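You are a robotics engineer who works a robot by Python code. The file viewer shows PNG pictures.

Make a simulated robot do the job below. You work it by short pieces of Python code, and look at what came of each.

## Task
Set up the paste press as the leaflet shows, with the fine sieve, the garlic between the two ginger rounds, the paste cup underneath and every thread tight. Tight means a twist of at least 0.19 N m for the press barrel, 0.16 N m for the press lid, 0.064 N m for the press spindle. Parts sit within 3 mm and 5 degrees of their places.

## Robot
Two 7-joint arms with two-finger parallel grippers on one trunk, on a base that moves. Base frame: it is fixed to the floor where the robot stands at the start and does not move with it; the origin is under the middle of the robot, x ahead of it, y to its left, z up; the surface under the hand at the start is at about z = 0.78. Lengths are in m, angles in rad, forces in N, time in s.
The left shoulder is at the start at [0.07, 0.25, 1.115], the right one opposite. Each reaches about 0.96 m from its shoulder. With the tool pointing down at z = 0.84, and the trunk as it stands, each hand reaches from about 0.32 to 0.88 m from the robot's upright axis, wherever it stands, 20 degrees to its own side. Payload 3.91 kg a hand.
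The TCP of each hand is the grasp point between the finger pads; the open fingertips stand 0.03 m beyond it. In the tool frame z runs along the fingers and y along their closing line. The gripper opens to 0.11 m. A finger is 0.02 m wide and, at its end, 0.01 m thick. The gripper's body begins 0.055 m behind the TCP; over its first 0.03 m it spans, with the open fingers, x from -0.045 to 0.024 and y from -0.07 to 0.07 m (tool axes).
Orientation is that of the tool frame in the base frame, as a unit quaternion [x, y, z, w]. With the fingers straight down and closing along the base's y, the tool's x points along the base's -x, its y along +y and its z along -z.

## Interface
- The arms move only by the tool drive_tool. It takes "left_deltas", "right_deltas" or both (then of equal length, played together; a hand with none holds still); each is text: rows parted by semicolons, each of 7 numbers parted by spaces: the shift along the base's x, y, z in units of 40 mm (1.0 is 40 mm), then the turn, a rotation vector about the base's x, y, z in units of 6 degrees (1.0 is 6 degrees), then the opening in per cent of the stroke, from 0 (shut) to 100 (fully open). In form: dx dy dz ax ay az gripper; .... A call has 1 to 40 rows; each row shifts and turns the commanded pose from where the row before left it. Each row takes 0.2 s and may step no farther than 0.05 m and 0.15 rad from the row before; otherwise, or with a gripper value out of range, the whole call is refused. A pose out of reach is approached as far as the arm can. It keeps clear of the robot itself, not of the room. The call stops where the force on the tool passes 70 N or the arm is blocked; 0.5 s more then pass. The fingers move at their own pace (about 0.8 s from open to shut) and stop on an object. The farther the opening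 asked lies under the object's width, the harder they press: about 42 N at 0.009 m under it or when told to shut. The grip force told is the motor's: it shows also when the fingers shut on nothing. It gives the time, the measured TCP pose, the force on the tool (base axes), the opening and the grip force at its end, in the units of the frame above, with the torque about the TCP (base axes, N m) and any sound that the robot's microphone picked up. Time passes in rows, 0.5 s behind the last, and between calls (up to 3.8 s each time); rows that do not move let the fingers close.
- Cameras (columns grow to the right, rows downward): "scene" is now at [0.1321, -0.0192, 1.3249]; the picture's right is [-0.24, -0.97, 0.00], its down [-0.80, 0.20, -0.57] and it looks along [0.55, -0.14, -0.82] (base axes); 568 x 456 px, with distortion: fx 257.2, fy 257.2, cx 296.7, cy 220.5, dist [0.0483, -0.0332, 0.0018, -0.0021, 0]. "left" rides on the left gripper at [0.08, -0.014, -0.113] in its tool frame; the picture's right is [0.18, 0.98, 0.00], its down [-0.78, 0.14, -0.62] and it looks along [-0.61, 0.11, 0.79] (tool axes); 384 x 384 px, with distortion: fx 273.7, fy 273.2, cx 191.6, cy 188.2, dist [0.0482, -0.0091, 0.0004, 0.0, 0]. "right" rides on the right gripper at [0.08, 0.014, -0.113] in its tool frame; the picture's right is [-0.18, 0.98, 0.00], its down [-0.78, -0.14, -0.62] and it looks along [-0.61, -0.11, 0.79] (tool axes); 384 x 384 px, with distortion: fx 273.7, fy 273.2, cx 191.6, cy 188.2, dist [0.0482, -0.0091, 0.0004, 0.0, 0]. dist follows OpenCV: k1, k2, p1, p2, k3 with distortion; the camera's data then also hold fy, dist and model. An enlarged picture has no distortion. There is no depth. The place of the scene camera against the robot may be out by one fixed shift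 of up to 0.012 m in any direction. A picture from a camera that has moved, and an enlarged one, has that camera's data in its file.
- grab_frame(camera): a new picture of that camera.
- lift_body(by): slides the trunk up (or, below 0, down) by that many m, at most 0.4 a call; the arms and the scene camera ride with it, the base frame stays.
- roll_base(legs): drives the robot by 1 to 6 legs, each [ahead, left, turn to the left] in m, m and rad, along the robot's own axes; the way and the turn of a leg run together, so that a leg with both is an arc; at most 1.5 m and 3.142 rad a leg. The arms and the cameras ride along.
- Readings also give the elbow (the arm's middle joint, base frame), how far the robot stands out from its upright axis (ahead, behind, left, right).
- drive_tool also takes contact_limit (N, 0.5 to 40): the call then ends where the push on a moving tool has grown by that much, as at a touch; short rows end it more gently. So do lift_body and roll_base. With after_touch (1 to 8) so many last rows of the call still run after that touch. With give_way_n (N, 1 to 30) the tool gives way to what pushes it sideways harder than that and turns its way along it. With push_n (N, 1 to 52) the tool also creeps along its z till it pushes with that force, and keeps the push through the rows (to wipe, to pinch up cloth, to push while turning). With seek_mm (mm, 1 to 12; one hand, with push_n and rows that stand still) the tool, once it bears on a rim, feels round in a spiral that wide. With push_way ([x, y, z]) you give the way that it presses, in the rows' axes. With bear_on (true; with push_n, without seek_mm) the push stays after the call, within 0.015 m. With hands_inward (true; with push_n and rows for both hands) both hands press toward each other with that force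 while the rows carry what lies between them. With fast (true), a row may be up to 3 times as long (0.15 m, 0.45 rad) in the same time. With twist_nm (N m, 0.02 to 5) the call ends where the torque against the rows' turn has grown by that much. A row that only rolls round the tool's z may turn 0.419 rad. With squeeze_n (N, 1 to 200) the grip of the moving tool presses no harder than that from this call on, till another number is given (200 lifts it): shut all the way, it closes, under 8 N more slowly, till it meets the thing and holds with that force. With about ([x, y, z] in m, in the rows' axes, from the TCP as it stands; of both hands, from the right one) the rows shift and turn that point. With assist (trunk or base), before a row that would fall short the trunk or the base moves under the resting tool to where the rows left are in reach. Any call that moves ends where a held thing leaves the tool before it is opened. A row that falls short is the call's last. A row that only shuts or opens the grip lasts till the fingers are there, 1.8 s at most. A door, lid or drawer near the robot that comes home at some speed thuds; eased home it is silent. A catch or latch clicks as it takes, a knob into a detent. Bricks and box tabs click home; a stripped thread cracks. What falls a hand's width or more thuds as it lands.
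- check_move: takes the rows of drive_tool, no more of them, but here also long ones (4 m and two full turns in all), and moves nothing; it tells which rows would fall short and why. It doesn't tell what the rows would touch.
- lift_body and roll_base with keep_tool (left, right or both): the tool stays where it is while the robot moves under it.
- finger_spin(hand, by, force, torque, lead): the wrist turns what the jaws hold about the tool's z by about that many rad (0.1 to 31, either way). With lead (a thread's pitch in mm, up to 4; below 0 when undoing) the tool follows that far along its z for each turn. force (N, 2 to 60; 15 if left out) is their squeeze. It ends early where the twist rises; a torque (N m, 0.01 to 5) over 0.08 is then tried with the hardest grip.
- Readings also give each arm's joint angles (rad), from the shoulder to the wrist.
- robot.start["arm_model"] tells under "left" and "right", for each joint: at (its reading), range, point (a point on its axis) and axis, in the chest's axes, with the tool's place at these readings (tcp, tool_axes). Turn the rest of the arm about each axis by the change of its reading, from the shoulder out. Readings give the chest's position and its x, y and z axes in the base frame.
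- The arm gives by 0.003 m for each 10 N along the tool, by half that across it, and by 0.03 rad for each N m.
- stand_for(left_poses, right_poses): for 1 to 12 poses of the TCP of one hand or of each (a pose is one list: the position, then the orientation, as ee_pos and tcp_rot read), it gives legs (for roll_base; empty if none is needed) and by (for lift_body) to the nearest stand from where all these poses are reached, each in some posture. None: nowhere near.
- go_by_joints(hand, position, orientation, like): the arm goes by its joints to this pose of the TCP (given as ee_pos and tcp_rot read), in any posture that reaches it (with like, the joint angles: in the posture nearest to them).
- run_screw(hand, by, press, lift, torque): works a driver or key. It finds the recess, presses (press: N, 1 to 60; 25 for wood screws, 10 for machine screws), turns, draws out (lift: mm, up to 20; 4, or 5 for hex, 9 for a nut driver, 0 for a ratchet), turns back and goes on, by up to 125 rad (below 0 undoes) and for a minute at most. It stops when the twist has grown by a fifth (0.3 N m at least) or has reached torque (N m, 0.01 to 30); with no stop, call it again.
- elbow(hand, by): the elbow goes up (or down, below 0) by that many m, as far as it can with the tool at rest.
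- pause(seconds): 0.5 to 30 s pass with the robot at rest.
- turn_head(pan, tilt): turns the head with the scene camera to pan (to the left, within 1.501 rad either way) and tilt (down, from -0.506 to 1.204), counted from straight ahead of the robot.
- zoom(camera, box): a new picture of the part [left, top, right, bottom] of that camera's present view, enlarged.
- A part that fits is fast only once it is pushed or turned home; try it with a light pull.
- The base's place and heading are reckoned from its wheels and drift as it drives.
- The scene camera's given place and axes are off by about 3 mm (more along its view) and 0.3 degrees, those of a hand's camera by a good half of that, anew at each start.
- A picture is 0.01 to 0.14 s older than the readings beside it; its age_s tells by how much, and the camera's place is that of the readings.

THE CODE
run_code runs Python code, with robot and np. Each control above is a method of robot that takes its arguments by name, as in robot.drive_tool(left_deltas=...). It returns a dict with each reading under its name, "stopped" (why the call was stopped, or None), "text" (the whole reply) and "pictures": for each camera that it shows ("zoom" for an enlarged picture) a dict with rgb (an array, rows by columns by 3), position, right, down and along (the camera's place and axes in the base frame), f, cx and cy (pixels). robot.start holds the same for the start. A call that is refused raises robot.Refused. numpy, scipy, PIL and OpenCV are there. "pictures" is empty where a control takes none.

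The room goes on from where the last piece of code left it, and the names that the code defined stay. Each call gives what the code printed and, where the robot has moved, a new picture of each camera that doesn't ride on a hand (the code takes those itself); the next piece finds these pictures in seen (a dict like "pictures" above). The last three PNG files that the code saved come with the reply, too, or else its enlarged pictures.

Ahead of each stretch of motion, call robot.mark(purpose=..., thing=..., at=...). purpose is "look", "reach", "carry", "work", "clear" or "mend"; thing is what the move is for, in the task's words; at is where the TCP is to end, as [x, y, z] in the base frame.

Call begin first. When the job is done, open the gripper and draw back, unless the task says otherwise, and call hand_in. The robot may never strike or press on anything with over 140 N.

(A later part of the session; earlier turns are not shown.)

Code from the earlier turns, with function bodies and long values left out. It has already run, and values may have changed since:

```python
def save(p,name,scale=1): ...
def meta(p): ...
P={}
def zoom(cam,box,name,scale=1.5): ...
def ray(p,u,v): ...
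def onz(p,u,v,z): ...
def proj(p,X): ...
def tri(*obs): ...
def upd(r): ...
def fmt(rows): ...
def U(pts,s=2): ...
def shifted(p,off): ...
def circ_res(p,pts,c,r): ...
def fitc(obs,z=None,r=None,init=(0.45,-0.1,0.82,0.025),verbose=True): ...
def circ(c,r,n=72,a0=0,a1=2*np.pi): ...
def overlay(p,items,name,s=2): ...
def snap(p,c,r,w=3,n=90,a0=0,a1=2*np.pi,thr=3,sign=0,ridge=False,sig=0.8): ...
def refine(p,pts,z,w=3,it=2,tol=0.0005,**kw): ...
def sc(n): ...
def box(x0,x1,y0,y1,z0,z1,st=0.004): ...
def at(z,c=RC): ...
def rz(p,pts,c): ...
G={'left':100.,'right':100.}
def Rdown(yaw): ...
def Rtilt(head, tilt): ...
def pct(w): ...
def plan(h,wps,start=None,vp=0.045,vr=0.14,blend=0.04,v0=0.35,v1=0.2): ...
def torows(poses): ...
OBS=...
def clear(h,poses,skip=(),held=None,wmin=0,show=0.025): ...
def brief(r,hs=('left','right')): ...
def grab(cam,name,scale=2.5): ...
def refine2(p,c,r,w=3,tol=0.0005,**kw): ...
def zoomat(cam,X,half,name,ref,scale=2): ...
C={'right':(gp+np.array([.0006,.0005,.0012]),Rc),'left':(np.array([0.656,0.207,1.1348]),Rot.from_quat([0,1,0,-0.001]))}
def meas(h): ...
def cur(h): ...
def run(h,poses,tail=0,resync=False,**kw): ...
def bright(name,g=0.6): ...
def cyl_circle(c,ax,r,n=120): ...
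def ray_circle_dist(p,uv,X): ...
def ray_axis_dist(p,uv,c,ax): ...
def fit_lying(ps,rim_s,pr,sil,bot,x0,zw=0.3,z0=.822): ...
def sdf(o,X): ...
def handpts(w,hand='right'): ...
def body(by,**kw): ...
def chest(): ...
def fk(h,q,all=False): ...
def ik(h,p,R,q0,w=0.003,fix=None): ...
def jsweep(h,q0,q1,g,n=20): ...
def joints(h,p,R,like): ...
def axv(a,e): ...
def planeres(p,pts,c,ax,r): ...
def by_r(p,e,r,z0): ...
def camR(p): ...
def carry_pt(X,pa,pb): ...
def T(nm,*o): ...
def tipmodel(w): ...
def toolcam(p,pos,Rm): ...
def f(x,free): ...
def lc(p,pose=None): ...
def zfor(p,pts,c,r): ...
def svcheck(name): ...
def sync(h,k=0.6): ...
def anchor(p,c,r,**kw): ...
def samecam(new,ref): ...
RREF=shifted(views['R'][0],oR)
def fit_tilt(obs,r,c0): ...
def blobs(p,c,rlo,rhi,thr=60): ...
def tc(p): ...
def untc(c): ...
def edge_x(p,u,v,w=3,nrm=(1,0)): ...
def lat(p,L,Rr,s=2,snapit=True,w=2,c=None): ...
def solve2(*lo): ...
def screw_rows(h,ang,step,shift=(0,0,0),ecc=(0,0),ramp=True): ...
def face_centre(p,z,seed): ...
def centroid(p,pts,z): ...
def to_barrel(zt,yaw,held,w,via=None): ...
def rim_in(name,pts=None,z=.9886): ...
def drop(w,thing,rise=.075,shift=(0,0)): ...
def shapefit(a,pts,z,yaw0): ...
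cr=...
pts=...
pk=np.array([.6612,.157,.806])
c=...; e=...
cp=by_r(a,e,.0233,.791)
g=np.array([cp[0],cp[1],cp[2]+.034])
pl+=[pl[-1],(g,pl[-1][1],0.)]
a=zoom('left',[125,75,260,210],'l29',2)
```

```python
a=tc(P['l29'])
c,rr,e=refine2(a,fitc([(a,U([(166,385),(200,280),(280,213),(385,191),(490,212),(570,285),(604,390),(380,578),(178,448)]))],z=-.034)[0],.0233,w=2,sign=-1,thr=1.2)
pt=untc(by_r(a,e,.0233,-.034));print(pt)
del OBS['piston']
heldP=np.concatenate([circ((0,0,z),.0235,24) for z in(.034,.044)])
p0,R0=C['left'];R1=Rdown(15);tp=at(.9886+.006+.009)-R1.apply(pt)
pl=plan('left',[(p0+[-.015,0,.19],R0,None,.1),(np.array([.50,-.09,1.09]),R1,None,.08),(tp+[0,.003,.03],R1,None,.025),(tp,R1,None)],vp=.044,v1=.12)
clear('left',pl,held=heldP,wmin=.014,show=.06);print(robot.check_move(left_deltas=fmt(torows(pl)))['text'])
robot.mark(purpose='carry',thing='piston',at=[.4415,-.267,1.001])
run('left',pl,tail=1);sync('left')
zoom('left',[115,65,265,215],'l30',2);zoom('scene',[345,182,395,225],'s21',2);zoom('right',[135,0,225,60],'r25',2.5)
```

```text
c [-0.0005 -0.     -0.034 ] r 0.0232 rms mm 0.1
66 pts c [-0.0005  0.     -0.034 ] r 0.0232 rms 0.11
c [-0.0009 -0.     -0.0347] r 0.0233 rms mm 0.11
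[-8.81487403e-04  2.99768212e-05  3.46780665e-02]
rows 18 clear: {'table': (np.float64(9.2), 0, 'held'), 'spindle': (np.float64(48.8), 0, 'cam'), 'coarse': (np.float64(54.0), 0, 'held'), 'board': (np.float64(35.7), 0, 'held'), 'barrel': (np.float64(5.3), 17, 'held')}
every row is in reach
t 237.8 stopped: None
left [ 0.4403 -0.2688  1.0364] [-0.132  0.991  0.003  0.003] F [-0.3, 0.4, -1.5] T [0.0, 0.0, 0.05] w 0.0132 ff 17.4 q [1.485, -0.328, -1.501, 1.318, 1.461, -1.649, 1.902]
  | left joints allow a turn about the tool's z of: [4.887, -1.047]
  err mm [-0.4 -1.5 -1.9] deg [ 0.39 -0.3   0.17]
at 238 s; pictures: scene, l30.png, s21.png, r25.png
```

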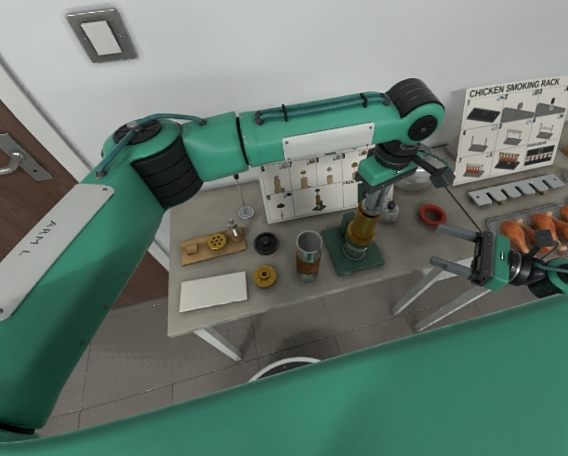

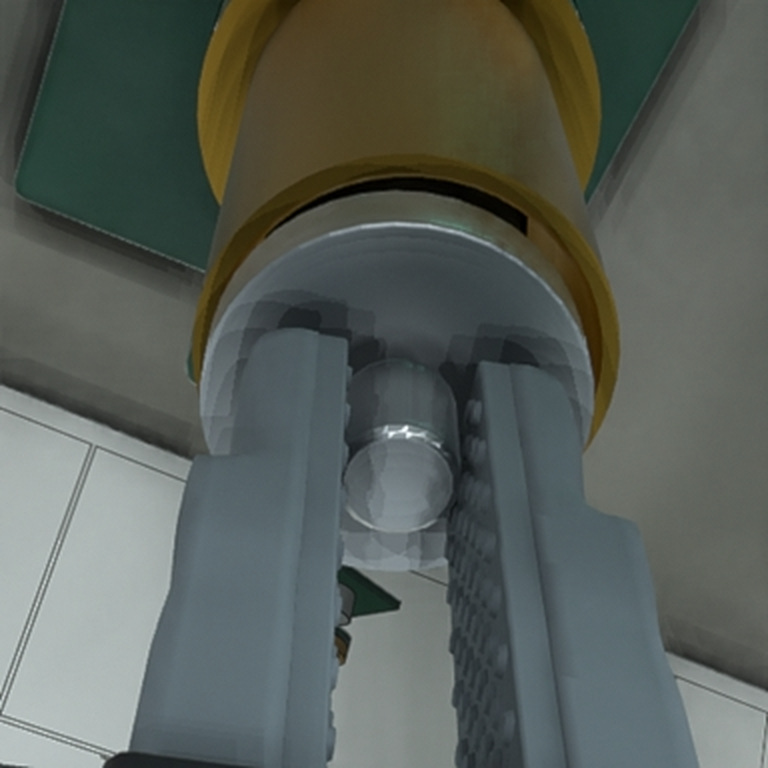

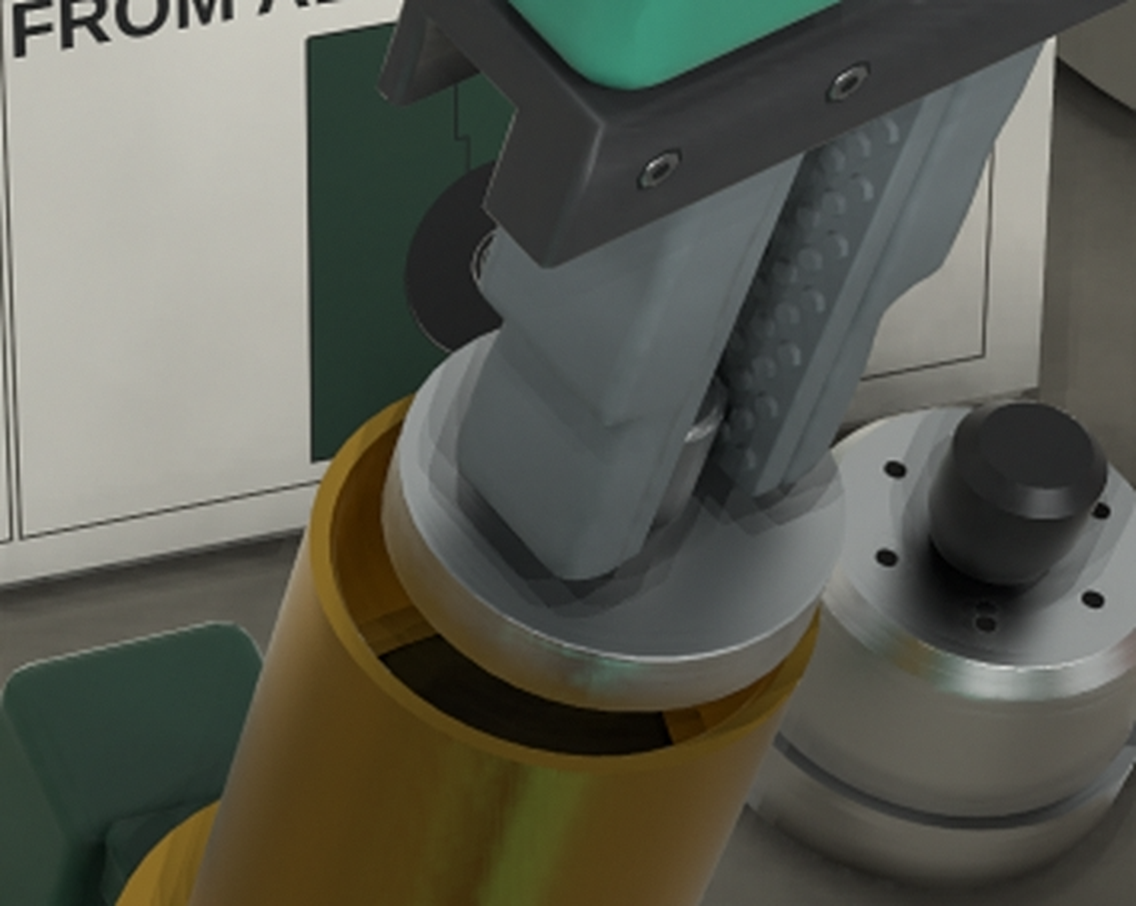

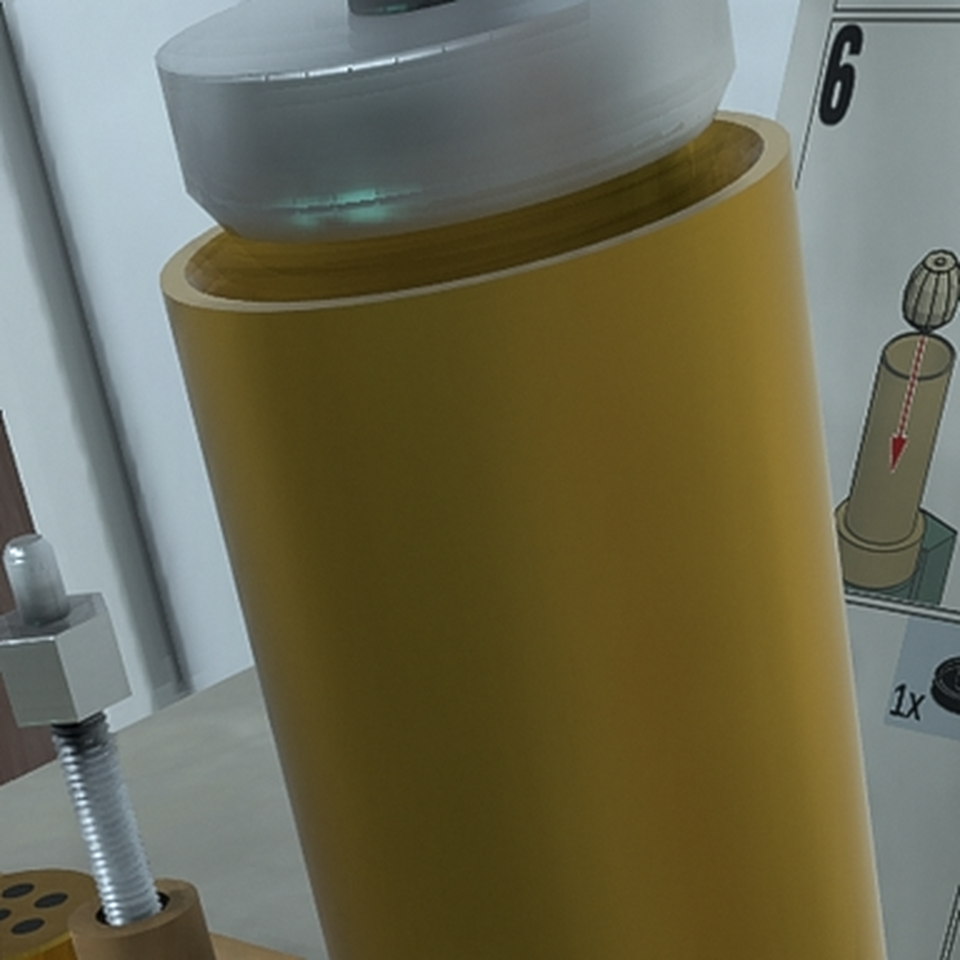

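```python
save(P['l30'],'l30.png',2); save(P['s21'],'s21.png',2); save(P['r25'],'r25.png',2)
print({k:P[k]['rgb'].shape for k in ['l30','s21','r25']})
```

```text
{'l30': (384, 384, 3), 's21': (453, 568, 3), 'r25': (384, 384, 3)}
at 238 s; pictures: l30.png, s21.png, r25.png
```

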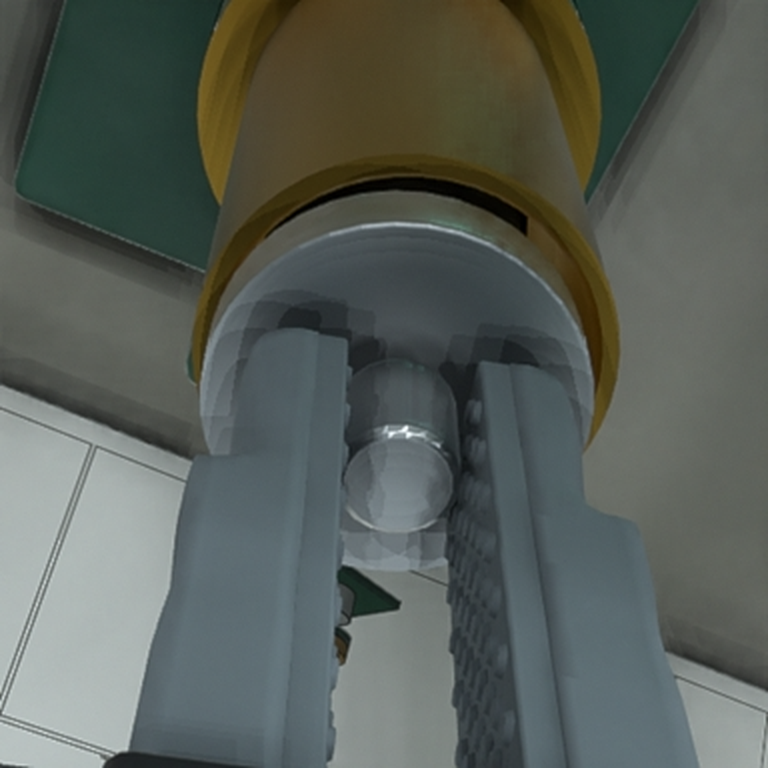

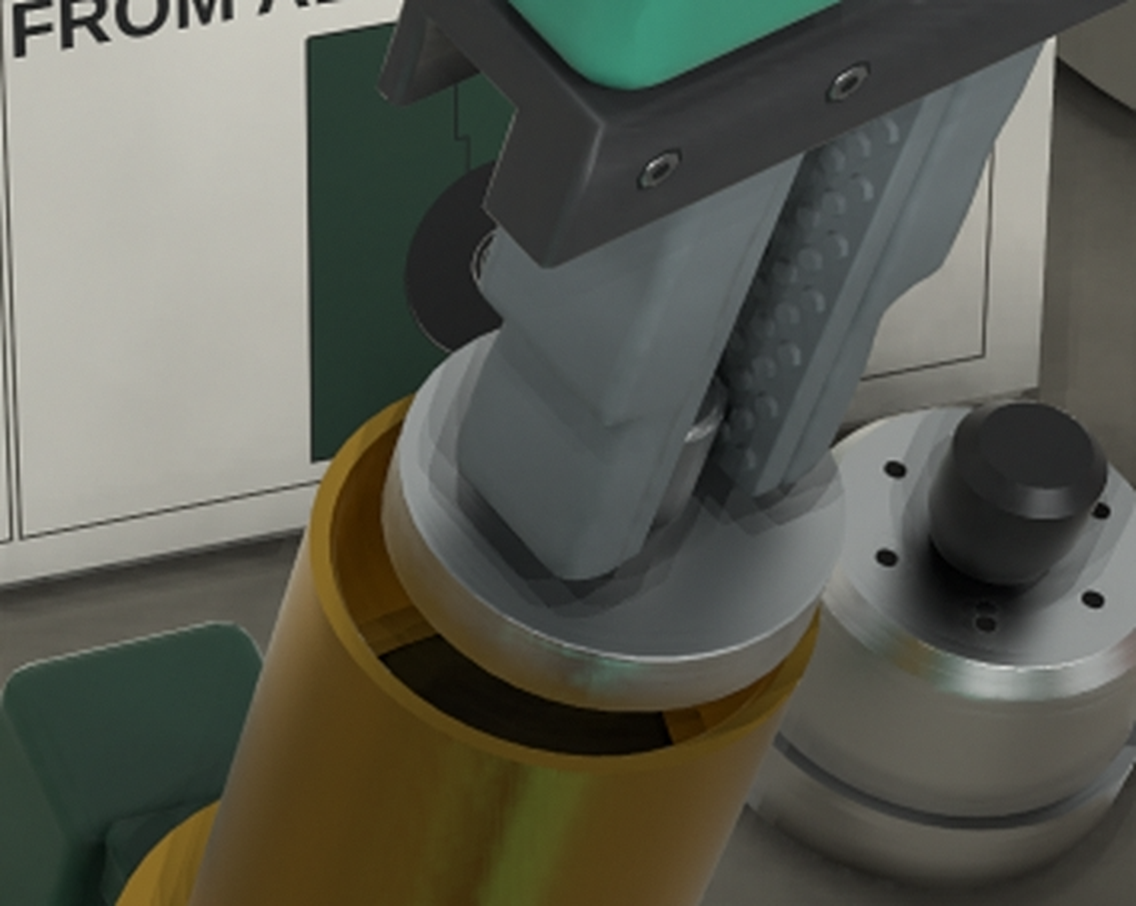

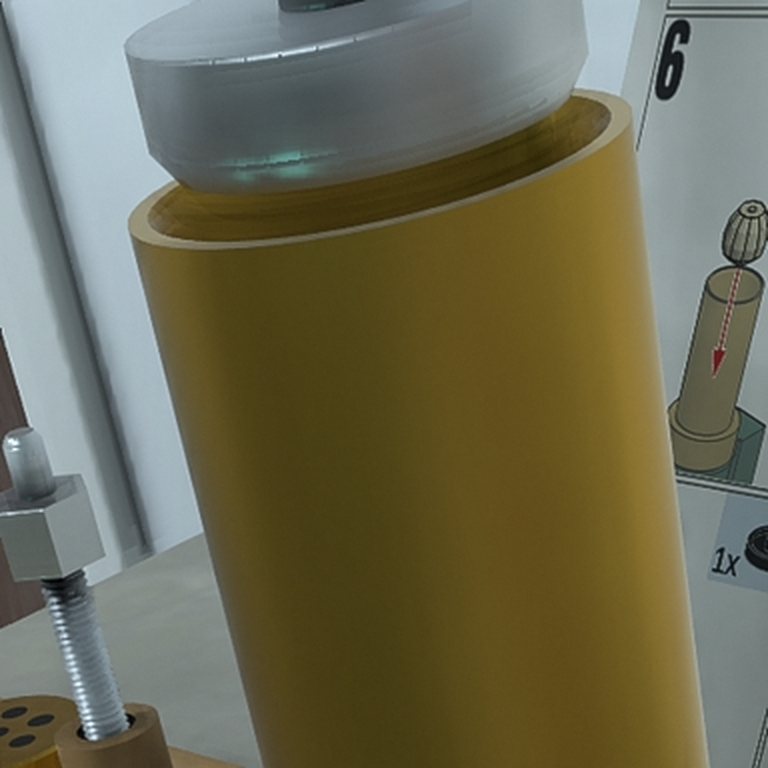

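```python
a=samecam(P['r25'],RREF)
b1=lat(a,[(143,290),(177,430),(221,610)],[(640,170),(665,400),(691,640)])
p1=lat(a,[(132,80),(140,115)],[(585,20),(588,40)])
print('r view piston-barrel',p1[1]-b1[1],p1[0])
al=lc(P['l30'])
rim=[(192,345),(200,300),(222,250),(260,205),(320,168),(400,154),(470,163),(540,205),(590,262),(615,330),(619,370),(605,420)]
c=rim_in('l30',rim)
c2,r2,e=refine2(al,c,.027)
pis=[(201,400),(208,350),(240,295),(290,252),(345,230),(400,222),(460,232),(520,265),(570,325),(593,390),(590,430)]
cp,rp=fitc([(al,U(pis))],r=.0233,init=(0,0,1.0024,.0233))
cp2,rp2,e2=refine2(al,cp,.0233)
s_=sc('s21')
cs,_=fitc([(s_,U([(310,540),(320,485),(355,435),(345,635),(420,700),(520,745),(610,757),(700,745),(780,700),(815,630)]))],r=.027,init=(0,0,.9886,.027))
cs,_=fitc([(s_,U([(310,540),(320,485),(355,435),(345,635),(420,700),(520,745),(610,757),(700,745),(780,700),(815,630)]))],z=.9886)
cq,_=fitc([(s_,U([(397,460),(410,400),(450,355),(410,520),(460,590),(550,643),(640,657),(740,640),(815,585),(845,510),(835,455)]))],r=.0233,init=(0,0,1.0,.0233))
cq,_=fitc([(s_,U([(397,460),(410,400),(450,355),(410,520),(460,590),(550,643),(640,657),(740,640),(815,585),(845,510),(835,455)]))],z=1.002)
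```

```text
az 53 off 0.96 r 27.02
  az 53 off 0.80 r 23.25
r view piston-barrel -0.1519366568306959 [-0.79892116  0.60143577]
c [ 0.442  -0.2664  0.9888] r 0.027 rms mm 0.3
c [ 0.442  -0.2664  0.9886] r 0.027 rms mm 0.3
57 pts c [ 0.4418 -0.2664  0.9888] r 0.0270 rms 0.15
c [ 0.4418 -0.2677  1.0019] r 0.0233 rms mm 0.17
63 pts c [ 0.4416 -0.2678  1.0019] r 0.0234 rms 0.11
c [ 0.4411 -0.2658  0.9907] r 0.027 rms mm 0.33
c [ 0.4425 -0.2669  0.9886] r 0.0271 rms mm 0.33
c [ 0.4398 -0.2677  1.0045] r 0.0233 rms mm 0.33
c [ 0.4414 -0.2691  1.002 ] r 0.0234 rms mm 0.33
at 238 s; pictures: none, as the robot has not moved
```

```python
p0,R0=C['left']
tgt=p0+[.0005,.0015,0]; end=np.array([tgt[0],tgt[1],1.001])
robot.mark(purpose='carry',thing='piston',at=[float(end[0]),float(end[1]),1.004])
pl=[(p0,R0,0.),(tgt+[0,0,-.0005],R0,0.)]+[(np.array([tgt[0],tgt[1],z]),R0,0.) for z in [1.034,1.030,1.026,1.022,1.018,1.014,1.011,1.0085,1.0065,1.005,1.0035,1.002,1.001]]
r=run('left',pl,contact_limit=4)
grab('left','l31',2);grab('right','r26',2)
```

```text
t 240.9 stopped: None
left [ 0.44   -0.2661  1.0036] [-0.132  0.991  0.003  0.003] F [-0.3, -0.4, 1.9] T [-0.03, 0.05, 0.02] w 0.0132 ff 17.1 q [1.454, -0.319, -1.553, 1.316, 1.443, -1.6, 1.899]
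  | left joints allow a turn about the tool's z of: [4.887, -1.047]
  err mm [-0.9  0.6  2.6] deg [ 0.39 -0.3   0.17]
at 241 s; pictures: scene, l31.png, r26.png
```

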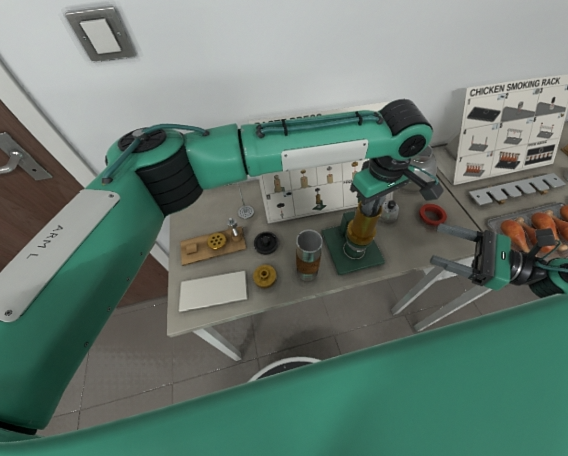

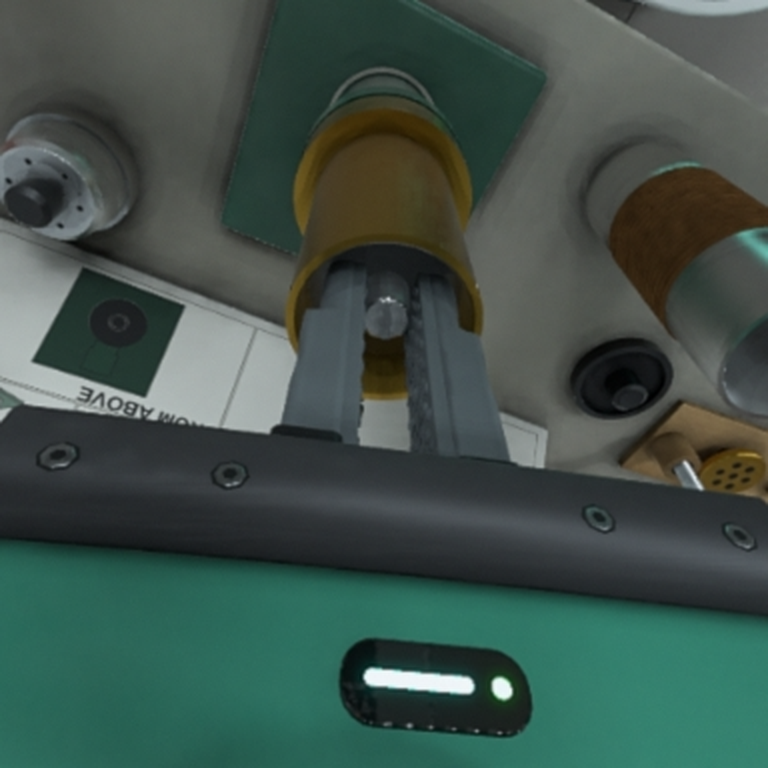

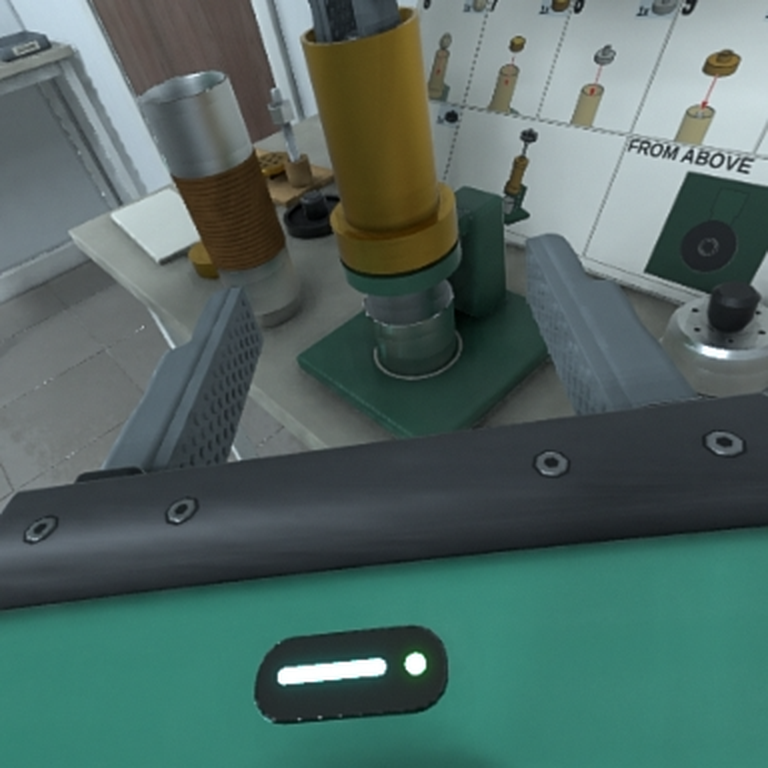

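```python
r=upd(robot.pause(seconds=0.6));brief(r,('left',))
zoom('left',[130,100,260,230],'l32',2)
C['left']=(meas('left')[0],C['left'][1])
```

```text
t 241.5 stopped: None
left [ 0.4401 -0.2661  1.0035] [-0.132  0.991  0.003  0.003] F [0.3, -0.4, 2.6] T [0.0, 0.02, -0.01] w 0.0132 ff 17.7 q [1.454, -0.321, -1.553, 1.316, 1.443, -1.6, 1.899]
at 241 s; pictures: scene, l32.png
```

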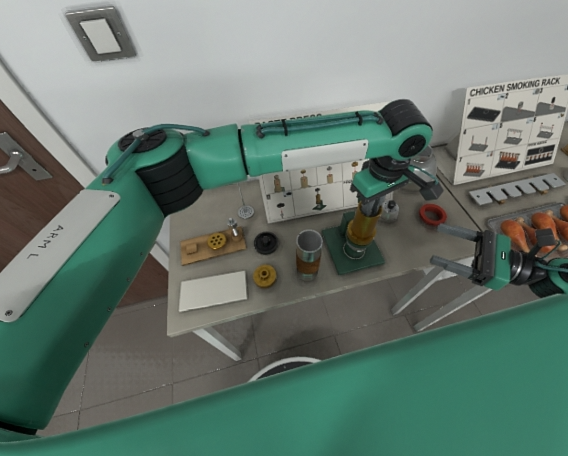

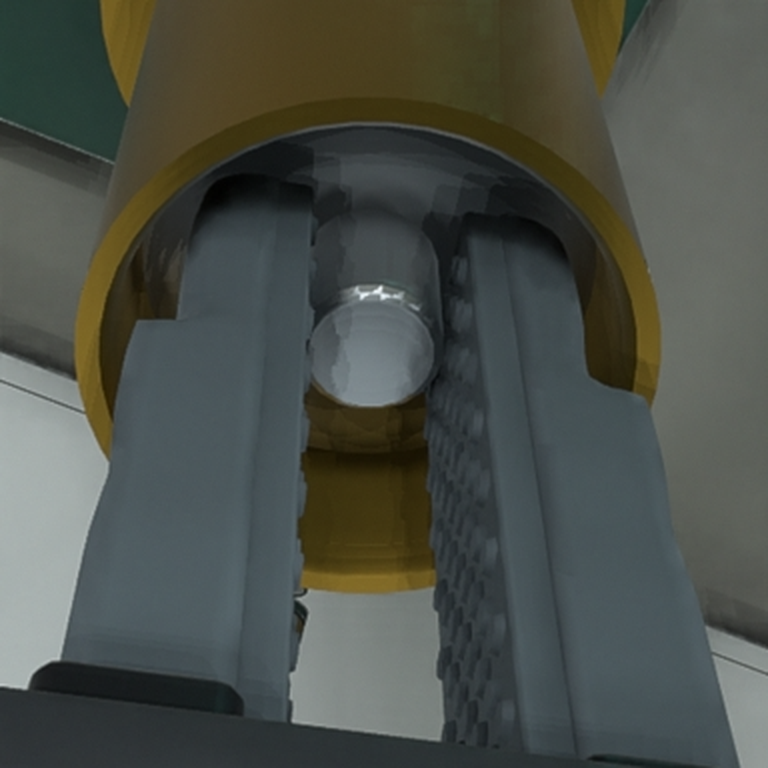

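```python
print({k:(v if not hasattr(v,'shape') else v.tolist()) for k,v in OBS.items()})
LID=np.array([.4255,-.002,.8135])
for yaw in [15,0,-15,-30,-45,-60]:
    ps=[(LID+[0,0,.12],Rdown(yaw),pct(.082)),(LID,Rdown(yaw),pct(.082))]
    print(yaw,end=' ');clear('left',ps,show=.05)
```

```text
{'tumbler': ('c', 0.409, -0.116, 0.031, 0.78, 0.959), 'plate': ('b', 0.38, 0.532, -0.337, -0.195, 0.78, 0.794), 'post': ('b', 0.488, 0.518, -0.283, -0.246, 0.78, 0.878), 'collar': ('c', 0.4415, -0.267, 0.037, 0.864, 0.877), 'ring': ('c', 0.4415, -0.267, 0.036, 0.864, 0.9), 'olid': ('c', 0.54, -0.416, 0.038, 0.78, 0.845), 'red': ('c', 0.501, -0.554, 0.042, 0.78, 0.803), 'kettle': ('c', 0.66, -0.59, 0.085, 0.78, 0.94), 'table': ('b', 0.345, 0.8, -0.7, 0.255, 0.7, 0.78), 'plunger': ('c', 0.661, 0.02, 0.009, 0.78, 0.957), 'spindle': ('c', 0.565, 0.058, 0.014, 0.78, 0.887), 'cup': ('c', 0.4415, -0.267, 0.029, 0.793, 0.838), 'wall': ('b', 0.8, 0.9, -2, 2, 0, 2), 'leaflet': ('l',), 'coarse': ('c', 0.5625, 0.116, 0.0262, 0.78, 0.803), 'board': ('b', 0.524, 0.6, 0.035, 0.225, 0.78, 0.786), 'wheel': ('c', 0.528, -0.022, 0.036, 0.78, 0.807), 'lid': ('c', 0.4255, -0.001, 0.031, 0.78, 0.809), 'tray': ('b', 0.378, 0.457, 0.05, 0.225, 0.78, 0.785), 'barrel': ('c', 0.4415, -0.267, 0.0275, 0.87, 0.989)}
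15 rows 1 clear: {'tumbler': (np.float64(18.4), 0, 'green'), 'table': (np.float64(3.5), 0, 'tip'), 'wheel': (np.float64(47.4), 0, 'fing'), 'lid': (np.float64(9.1), 0, 'tip'), 'tray': (np.float64(0.1), 0, 'tip')}
0 rows 1 clear: {'tumbler': (np.float64(23.0), 0, 'green'), 'table': (np.float64(3.5), 0, 'tip'), 'lid': (np.float64(9.0), 0, 'tip'), 'tray': (np.float64(1.0), 0, 'tip')}
-15 rows 1 clear: {'tumbler': (np.float64(23.4), 0, 'green'), 'table': (np.float64(3.5), 0, 'tip'), 'lid': (np.float64(9.1), 0, 'tip'), 'tray': (np.float64(0.1), 0, 'tip')}
-30 rows 1 clear: {'tumbler': (np.float64(18.5), 0, 'green'), 'table': (np.float64(3.5), 0, 'tip'), 'lid': (np.float64(9.2), 0, 'tip'), 'tray': (np.float64(2.8), 0, 'tip')}
-45 rows 1 clear: {'tumbler': (np.float64(21.9), 0, 'green'), 'table': (np.float64(3.5), 0, 'tip'), 'wheel': (np.float64(40.2), 0, 'fing'), 'lid': (np.float64(9.3), 0, 'tip'), 'tray': (np.float64(8.9), 0, 'tip')}
-60 rows 1 clear: {'tumbler': (np.float64(33.5), 0, 'green'), 'table': (np.float64(3.5), 0, 'tip'), 'wheel': (np.float64(26.1), 0, 'fing'), 'lid': (np.float64(9.5), 0, 'tip'), 'tray': (np.float64(19.4), 0, 'tip')}
at 241 s; pictures: none, as the robot has not moved
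```

```python
p0,R0=C['left'];w=pct(.019)
hover=np.array([.4255,-.002,.866])
pl=[(p0,R0,0.),(p0,R0,w)]+plan('left',[(p0+[0,0,.065],None,w,.025),(np.array([.435,-.12,1.075]),Rdown(-25),pct(.05),.06),(np.array([.4255,.002,1.0]),Rdown(-58),pct(.082),.07),(hover,Rdown(-58),pct(.082))],start=(p0,R0,w),vp=.043)
clear('left',pl[7:],show=.04);print(robot.check_move(left_deltas=fmt(torows(pl)))['text'])
for q in pl[:9]:print(np.round(q[0],4),round(q[2],1))
```

```text
rows 10 clear: {'tumbler': (np.float64(29.5), 5, 'tip'), 'lid': (np.float64(28.6), 9, 'tip')}
every row is in reach
[ 0.4401 -0.2661  1.0035] 0.0
[ 0.4401 -0.2661  1.0035] 17.3
[ 0.4401 -0.2661  1.0035] 17.3
[ 0.4401 -0.2661  1.0262] 17.3
[ 0.4399 -0.2597  1.0627] 18.5
[ 0.4389 -0.2313  1.07  ] 24.0
[ 0.4379 -0.2029  1.0713] 29.5
[ 0.4369 -0.1744  1.0725] 35.0
[ 0.4357 -0.146   1.071 ] 40.6
at 241 s; pictures: scene
```

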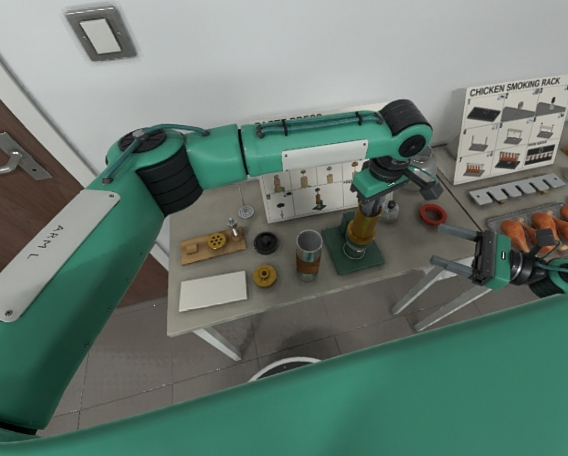

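```python
p0,R0=C['left'];w=pct(.019)
up=[(p0,R0,0.),(p0,R0,w),(p0+[0,0,.008],R0,w),(p0+[0,0,.026],R0,w)]
rest=plan('left',[(p0+[0,0,.07],None,w,.02),(np.array([.435,-.12,1.075]),Rdown(-25),pct(.05),.06),(np.array([.4255,.004,1.0]),Rdown(-58),pct(.082),.07),(hover,Rdown(-58),pct(.082))],start=up[-1],vp=.043,v0=.55)
pl=up+rest[1:]
for q in pl[:7]:print(np.round(q[0],4),round(q[2],1))
clear('left',pl[7:],show=.04)
robot.mark(purpose='clear',thing='piston',at=[float(v) for v in pl[5][0]])
r=run('left',pl[:6]) if False else None
robot.mark(purpose='reach',thing='press lid',at=[float(v) for v in hover])
r=run('left',pl);sync('left')
grab('left','l33',2);zoomat('scene',[.4415,-.267,.97],40,'s22',seen['scene'])
```

```text
[ 0.4401 -0.2661  1.0035] 0.0
[ 0.4401 -0.2661  1.0035] 17.3
[ 0.4401 -0.2661  1.0115] 17.3
[ 0.4401 -0.2661  1.0295] 17.3
[ 0.4401 -0.2651  1.0612] 17.5
[ 0.4391 -0.238   1.0738] 22.7
[ 0.4381 -0.209   1.0741] 28.3
rows 10 clear: {'tumbler': (np.float64(30.3), 5, 'tip'), 'lid': (np.float64(28.6), 9, 'tip')}
t 245.9 stopped: None
left [ 0.4258 -0.0037  0.864 ] [0.487 0.874 0.    0.003] F [-0.4, -0.4, 0.0] T [0.01, -0.02, 0.02] w 0.0816 ff 0.0 q [1.248, 0.339, -1.726, 1.937, 1.182, -1.442, 0.634]
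  | left joints allow a turn about the tool's z of: [3.665, -2.793]
  err mm [ 0.3 -1.7 -2. ] deg [-0.17 -0.3  -0.25]
at 246 s; pictures: scene, l33.png, s22.png
```

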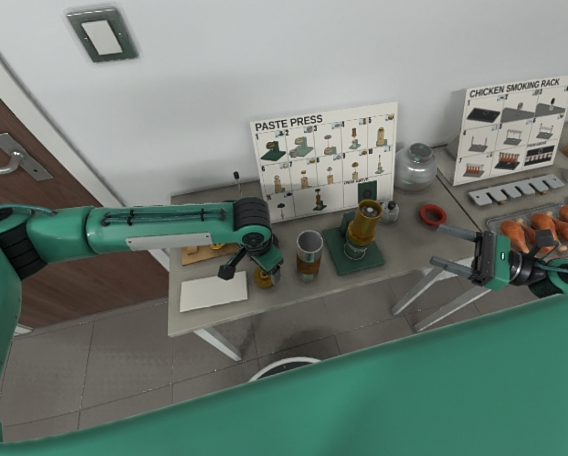

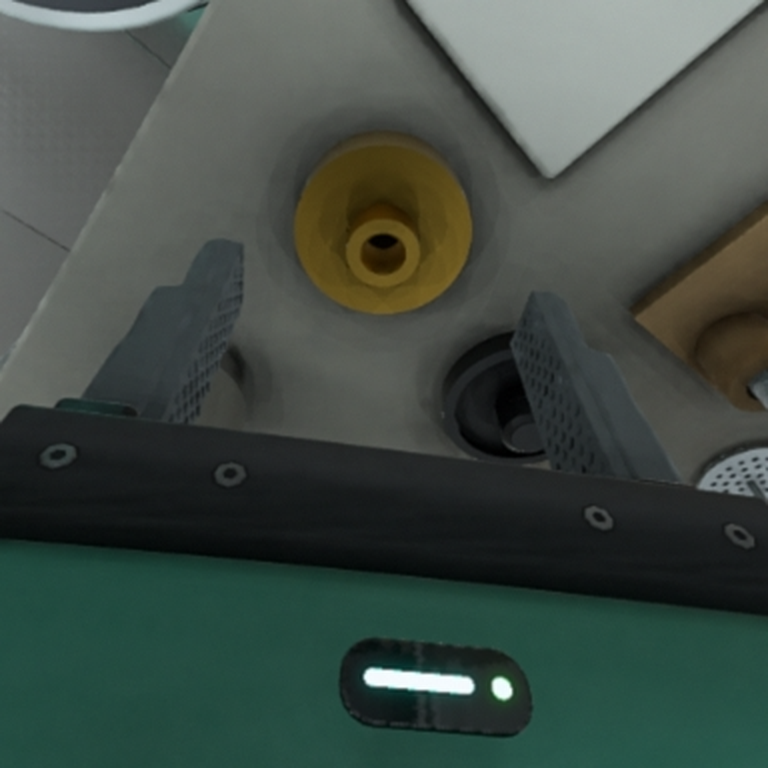

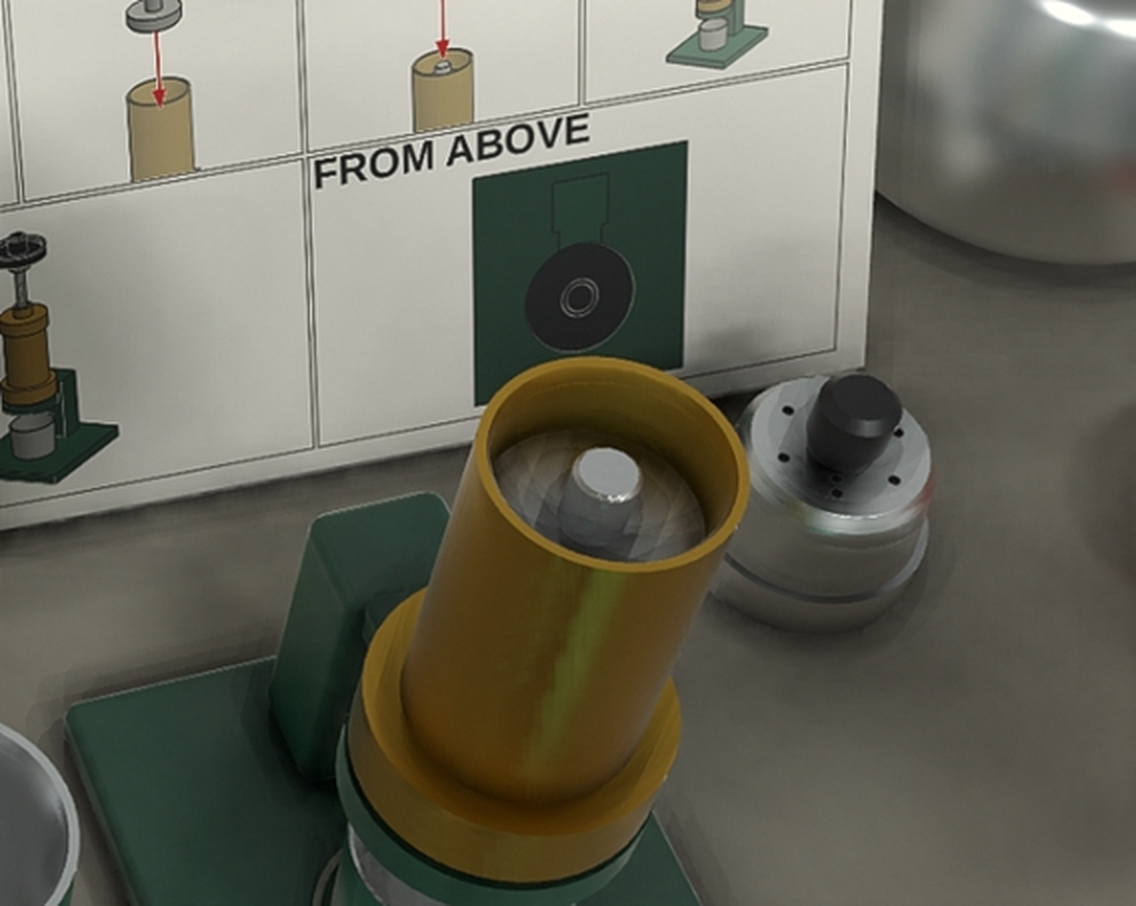

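```python
s_=sc('s22')
cs,_=fitc([(s_,U([(476,445),(490,398),(535,368),(600,357),(665,375),(720,415),(748,470),(738,520),(700,556),(640,571),(570,558),(510,520)]))],z=.9886)
for z in (.982,.984,.986):
    fitc([(s_,U([(573,470),(582,453),(603,447),(628,456),(641,478),(633,497),(610,502),(585,492)]))],z=z)
zoom('left',[130,50,260,180],'l34',2)
```

```text
c [ 0.4411 -0.2658  0.9886] r 0.027 rms mm 0.2
c [ 0.4425 -0.2671  0.982 ] r 0.007 rms mm 0.1
c [ 0.4412 -0.2661  0.984 ] r 0.0069 rms mm 0.1
c [ 0.4399 -0.265   0.986 ] r 0.0069 rms mm 0.1
at 246 s; pictures: l34.png
```

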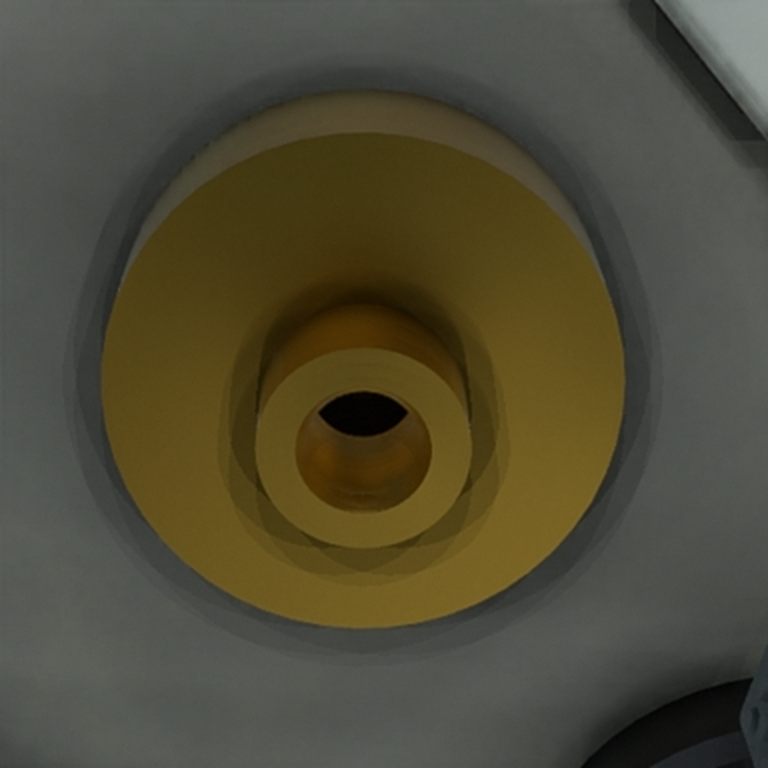

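```python
a=lc(P['l34'])
top=[(102,380),(118,295),(170,210),(260,150),(365,132),(470,152),(560,215),(612,300),(624,380),(600,480),(530,570),(440,618),(360,628),(260,608),(170,545),(118,460)]
bot=[(200,155),(270,108),(365,89),(460,108),(540,162)]
boss=[(256,448),(280,385),(363,348),(445,382),(471,448),(445,512),(363,547),(283,513)]
hole=[(296,452),(315,408),(363,391),(413,408),(431,452),(412,495),(363,513),(315,495)]
for z in(.794,.796,.798):
    c,r_=fitc([(a,U(top))],z=z)
c,r_,e=refine2(a,c-[0,0,.002],r_)
fitc([(a,U(bot))],z=.78);fitc([(a,U(bot))],r=.031,init=(0,0,.78,.031))
for z in(.808,.810,.812):
    fitc([(a,U(boss))],z=z)
fitc([(a,U(hole))],z=.81)
print(C['left'][0])
```

```text
c [ 0.4249 -0.0031  0.794 ] r 0.0313 rms mm 0.13
c [ 0.4243 -0.0024  0.796 ] r 0.0309 rms mm 0.13
c [ 0.4237 -0.0018  0.798 ] r 0.0306 rms mm 0.13
88 pts c [ 0.4243 -0.0025  0.796 ] r 0.0309 rms 0.06
c [ 0.4236 -0.0012  0.78  ] r 0.0299 rms mm 0.03
c [ 0.4257 -0.0034  0.7725] r 0.031 rms mm 0.03
c [ 0.4246 -0.0027  0.808 ] r 0.0121 rms mm 0.02
c [ 0.4239 -0.002   0.81  ] r 0.012 rms mm 0.02
c [ 0.4233 -0.0013  0.812 ] r 0.0119 rms mm 0.01
c [ 0.4241 -0.0022  0.81  ] r 0.0075 rms mm 0.08
[ 0.42568 -0.00302  0.8648 ]
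at 246 s; pictures: none, as the robot has not moved
```

```python
g=np.array([.4243,-.0024,.8140])
robot.mark(purpose='reach',thing='press lid',at=list(map(float,g)))
pl=plan('left',[(g+[0,0,.025],None,pct(.08),.01),(g,None,pct(.076))],vp=.02)
clear('left',pl,show=.03)
r=run('left',pl,tail=1);
print(meas('left')[0])
```

```text
rows 5 clear: {'table': (np.float64(4.0), 4, 'tip'), 'wheel': (np.float64(29.5), 4, 'fing'), 'lid': (np.float64(5.3), 4, 'tip'), 'tray': (np.float64(18.6), 4, 'tip')}
t 247.3 stopped: None
left [ 0.4237 -0.0026  0.8143] [0.483 0.876 0.003 0.   ] F [0.2, 0.0, 0.4] T [-0.02, -0.04, 0.03] w 0.0764 ff 0.0 q [1.176, 0.33, -1.772, 1.873, 1.105, -1.388, 0.618]
  | left joints allow a turn about the tool's z of: [3.84, -2.967]
  err mm [-0.6 -0.2  0.3] deg [ 0.3  -0.17  0.26]
[ 0.4237 -0.0026  0.8143]
at 247 s; pictures: scene
```

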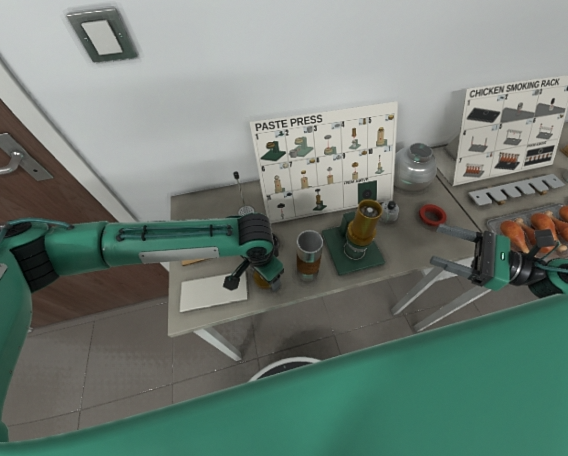

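```python
sync('left',.5)
zoom('left',[100,70,290,260],'l35',2)
a=lc(P['l35']);c,r_,e=refine2(a,np.array([.4243,-.0024,.796]),.031,w=5)
p0,R0=C['left'];print(p0,'tool',R0.inv().apply(c-p0))
overlay(a,[circ(c,r_,60)],'o.png',2)
```

```text
87 pts c [ 0.4242 -0.004   0.796 ] r 0.0308 rms 0.06
[ 0.424   -0.0025   0.81415] tool [-0.0013817  -0.00061515  0.01815   ]
at 247 s; pictures: l35.png, o.png
```

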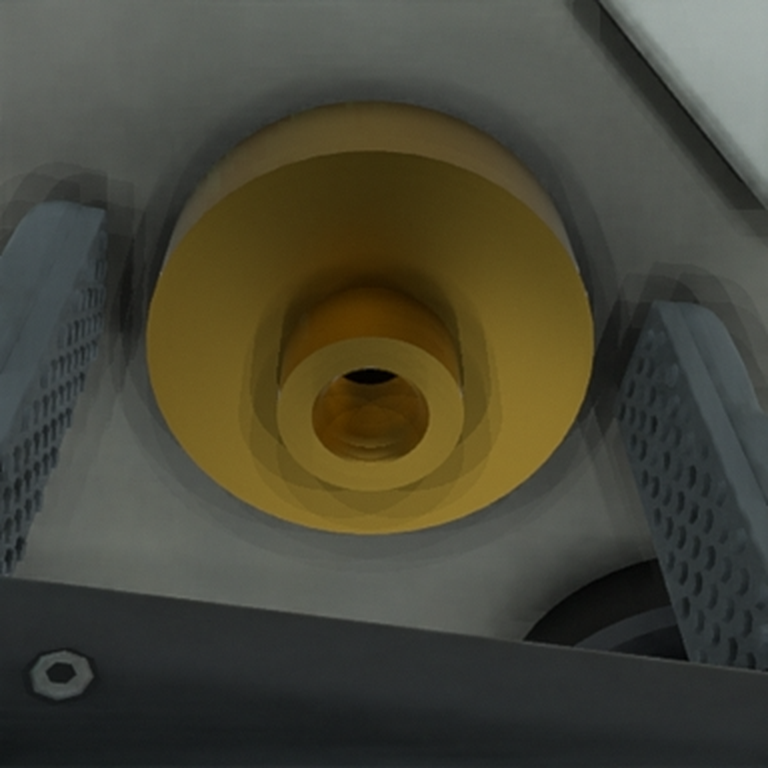

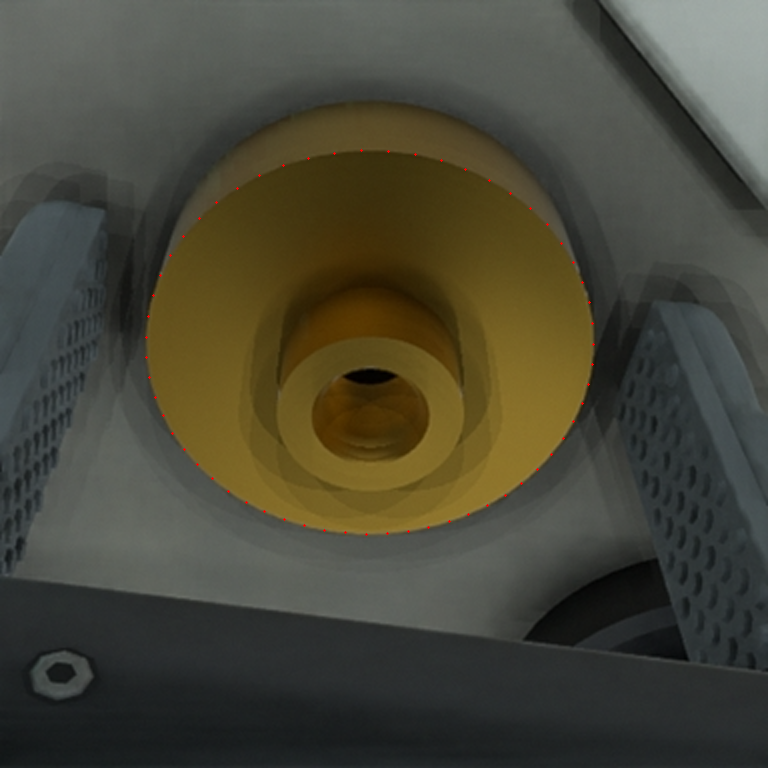

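```python
p0,R0=C['left'];g=p0+R0.apply([-.0013,-.0006,0])
robot.mark(purpose='reach',thing='press lid',at=list(map(float,g)))
r=run('left',[(p0,R0,G['left']),(g,R0,pct(.070)),(g,R0,0.)],squeeze_n=25);sync('left',.5)
zoom('left',[100,70,290,260],'l36',2)
a=lc(P['l36']);c,r_,e=refine2(a,np.array([c[0],c[1],.796]),.031,w=6)
p0,R0=C['left'];print(p0,'tool',R0.inv().apply(c-p0), R0.inv().apply(by_r(a,e,.031,.796)-p0))
```

```text
t 248.4 stopped: None
left [ 0.4238 -0.003   0.8134] [ 0.483  0.875 -0.001  0.001] F [-0.5, -0.4, -0.2] T [0.0, 0.03, -0.02] w 0.06 ff 25.8 q [1.175, 0.33, -1.772, 1.868, 1.105, -1.382, 0.609]
  | left joints allow a turn about the tool's z of: [3.84, -2.967]
  err mm [-0.4  0.9 -0.7] deg [-0.16 -0.04  0.2 ]
88 pts c [ 0.424  -0.0031  0.796 ] r 0.0310 rms 0.08
c [ 0.424  -0.0032  0.7959] r 0.031 rms mm 0.08
[ 0.42399003 -0.00346021  0.813775  ] tool [0.00026778 0.00018896 0.017775  ] [0.00023198 0.0001961  0.01783373]
at 248 s; pictures: scene, l36.png
```

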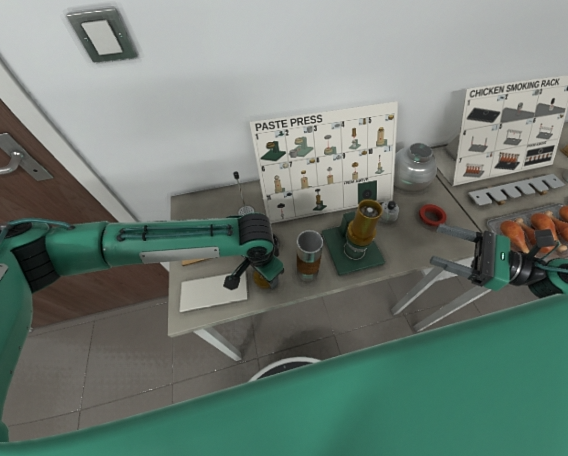

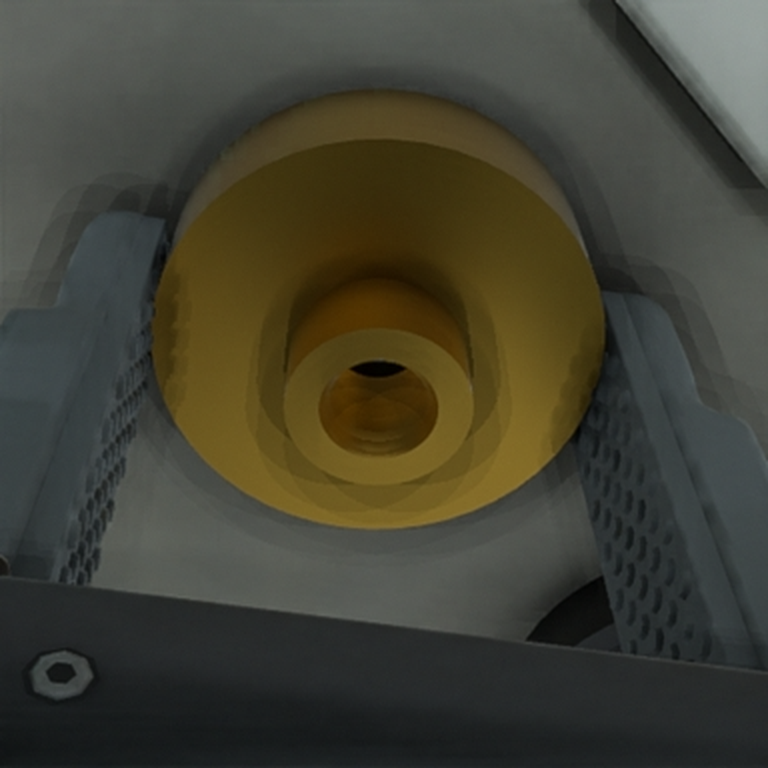

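```python
p0,R0=C['left'];held=np.concatenate([circ((0,0,z),.031,24) for z in(.018,.034)])
tp=np.array([.4415,-.2668,1.028])
pl=plan('left',[(p0+[0,.004,.19],Rdown(-52),None,.08),(np.array([.435,-.11,1.085]),Rdown(-18),None,.06),(tp+[0,.003,.038],Rdown(15),None,.025),(tp,Rdown(15),None)],vp=.043)
clear('left',pl[2:],held=held,wmin=.06,show=.045,skip=('lid',));print(robot.check_move(left_deltas=fmt(torows(pl)))['text'])
for q in pl:print(np.round(q[0],4),end=' ')
```

```text
rows 13 clear: {'tumbler': (np.float64(30.1), 0, 'green'), 'barrel': (np.float64(6.0), 12, 'held')}
every row is in reach
[ 0.424  -0.0035  0.8138] [ 0.424  -0.003   0.8365] [ 0.424  -0.0022  0.8746] [ 0.424  -0.0013  0.9163] [ 0.4243 -0.0033  0.9579] [ 0.4255 -0.0155  0.9977] [ 0.4278 -0.038   1.0298] [ 0.4303 -0.0631  1.0505] [ 0.4327 -0.0898  1.0661] [ 0.4349 -0.1193  1.0758] [ 0.4367 -0.152   1.0789] [ 0.4383 -0.1878  1.0754] [ 0.4398 -0.2241  1.0709] [ 0.4411 -0.2558  1.0636] [ 0.4415 -0.2657  1.0419] [ 0.4415 -0.2668  1.028 ]
at 248 s; pictures: scene
```

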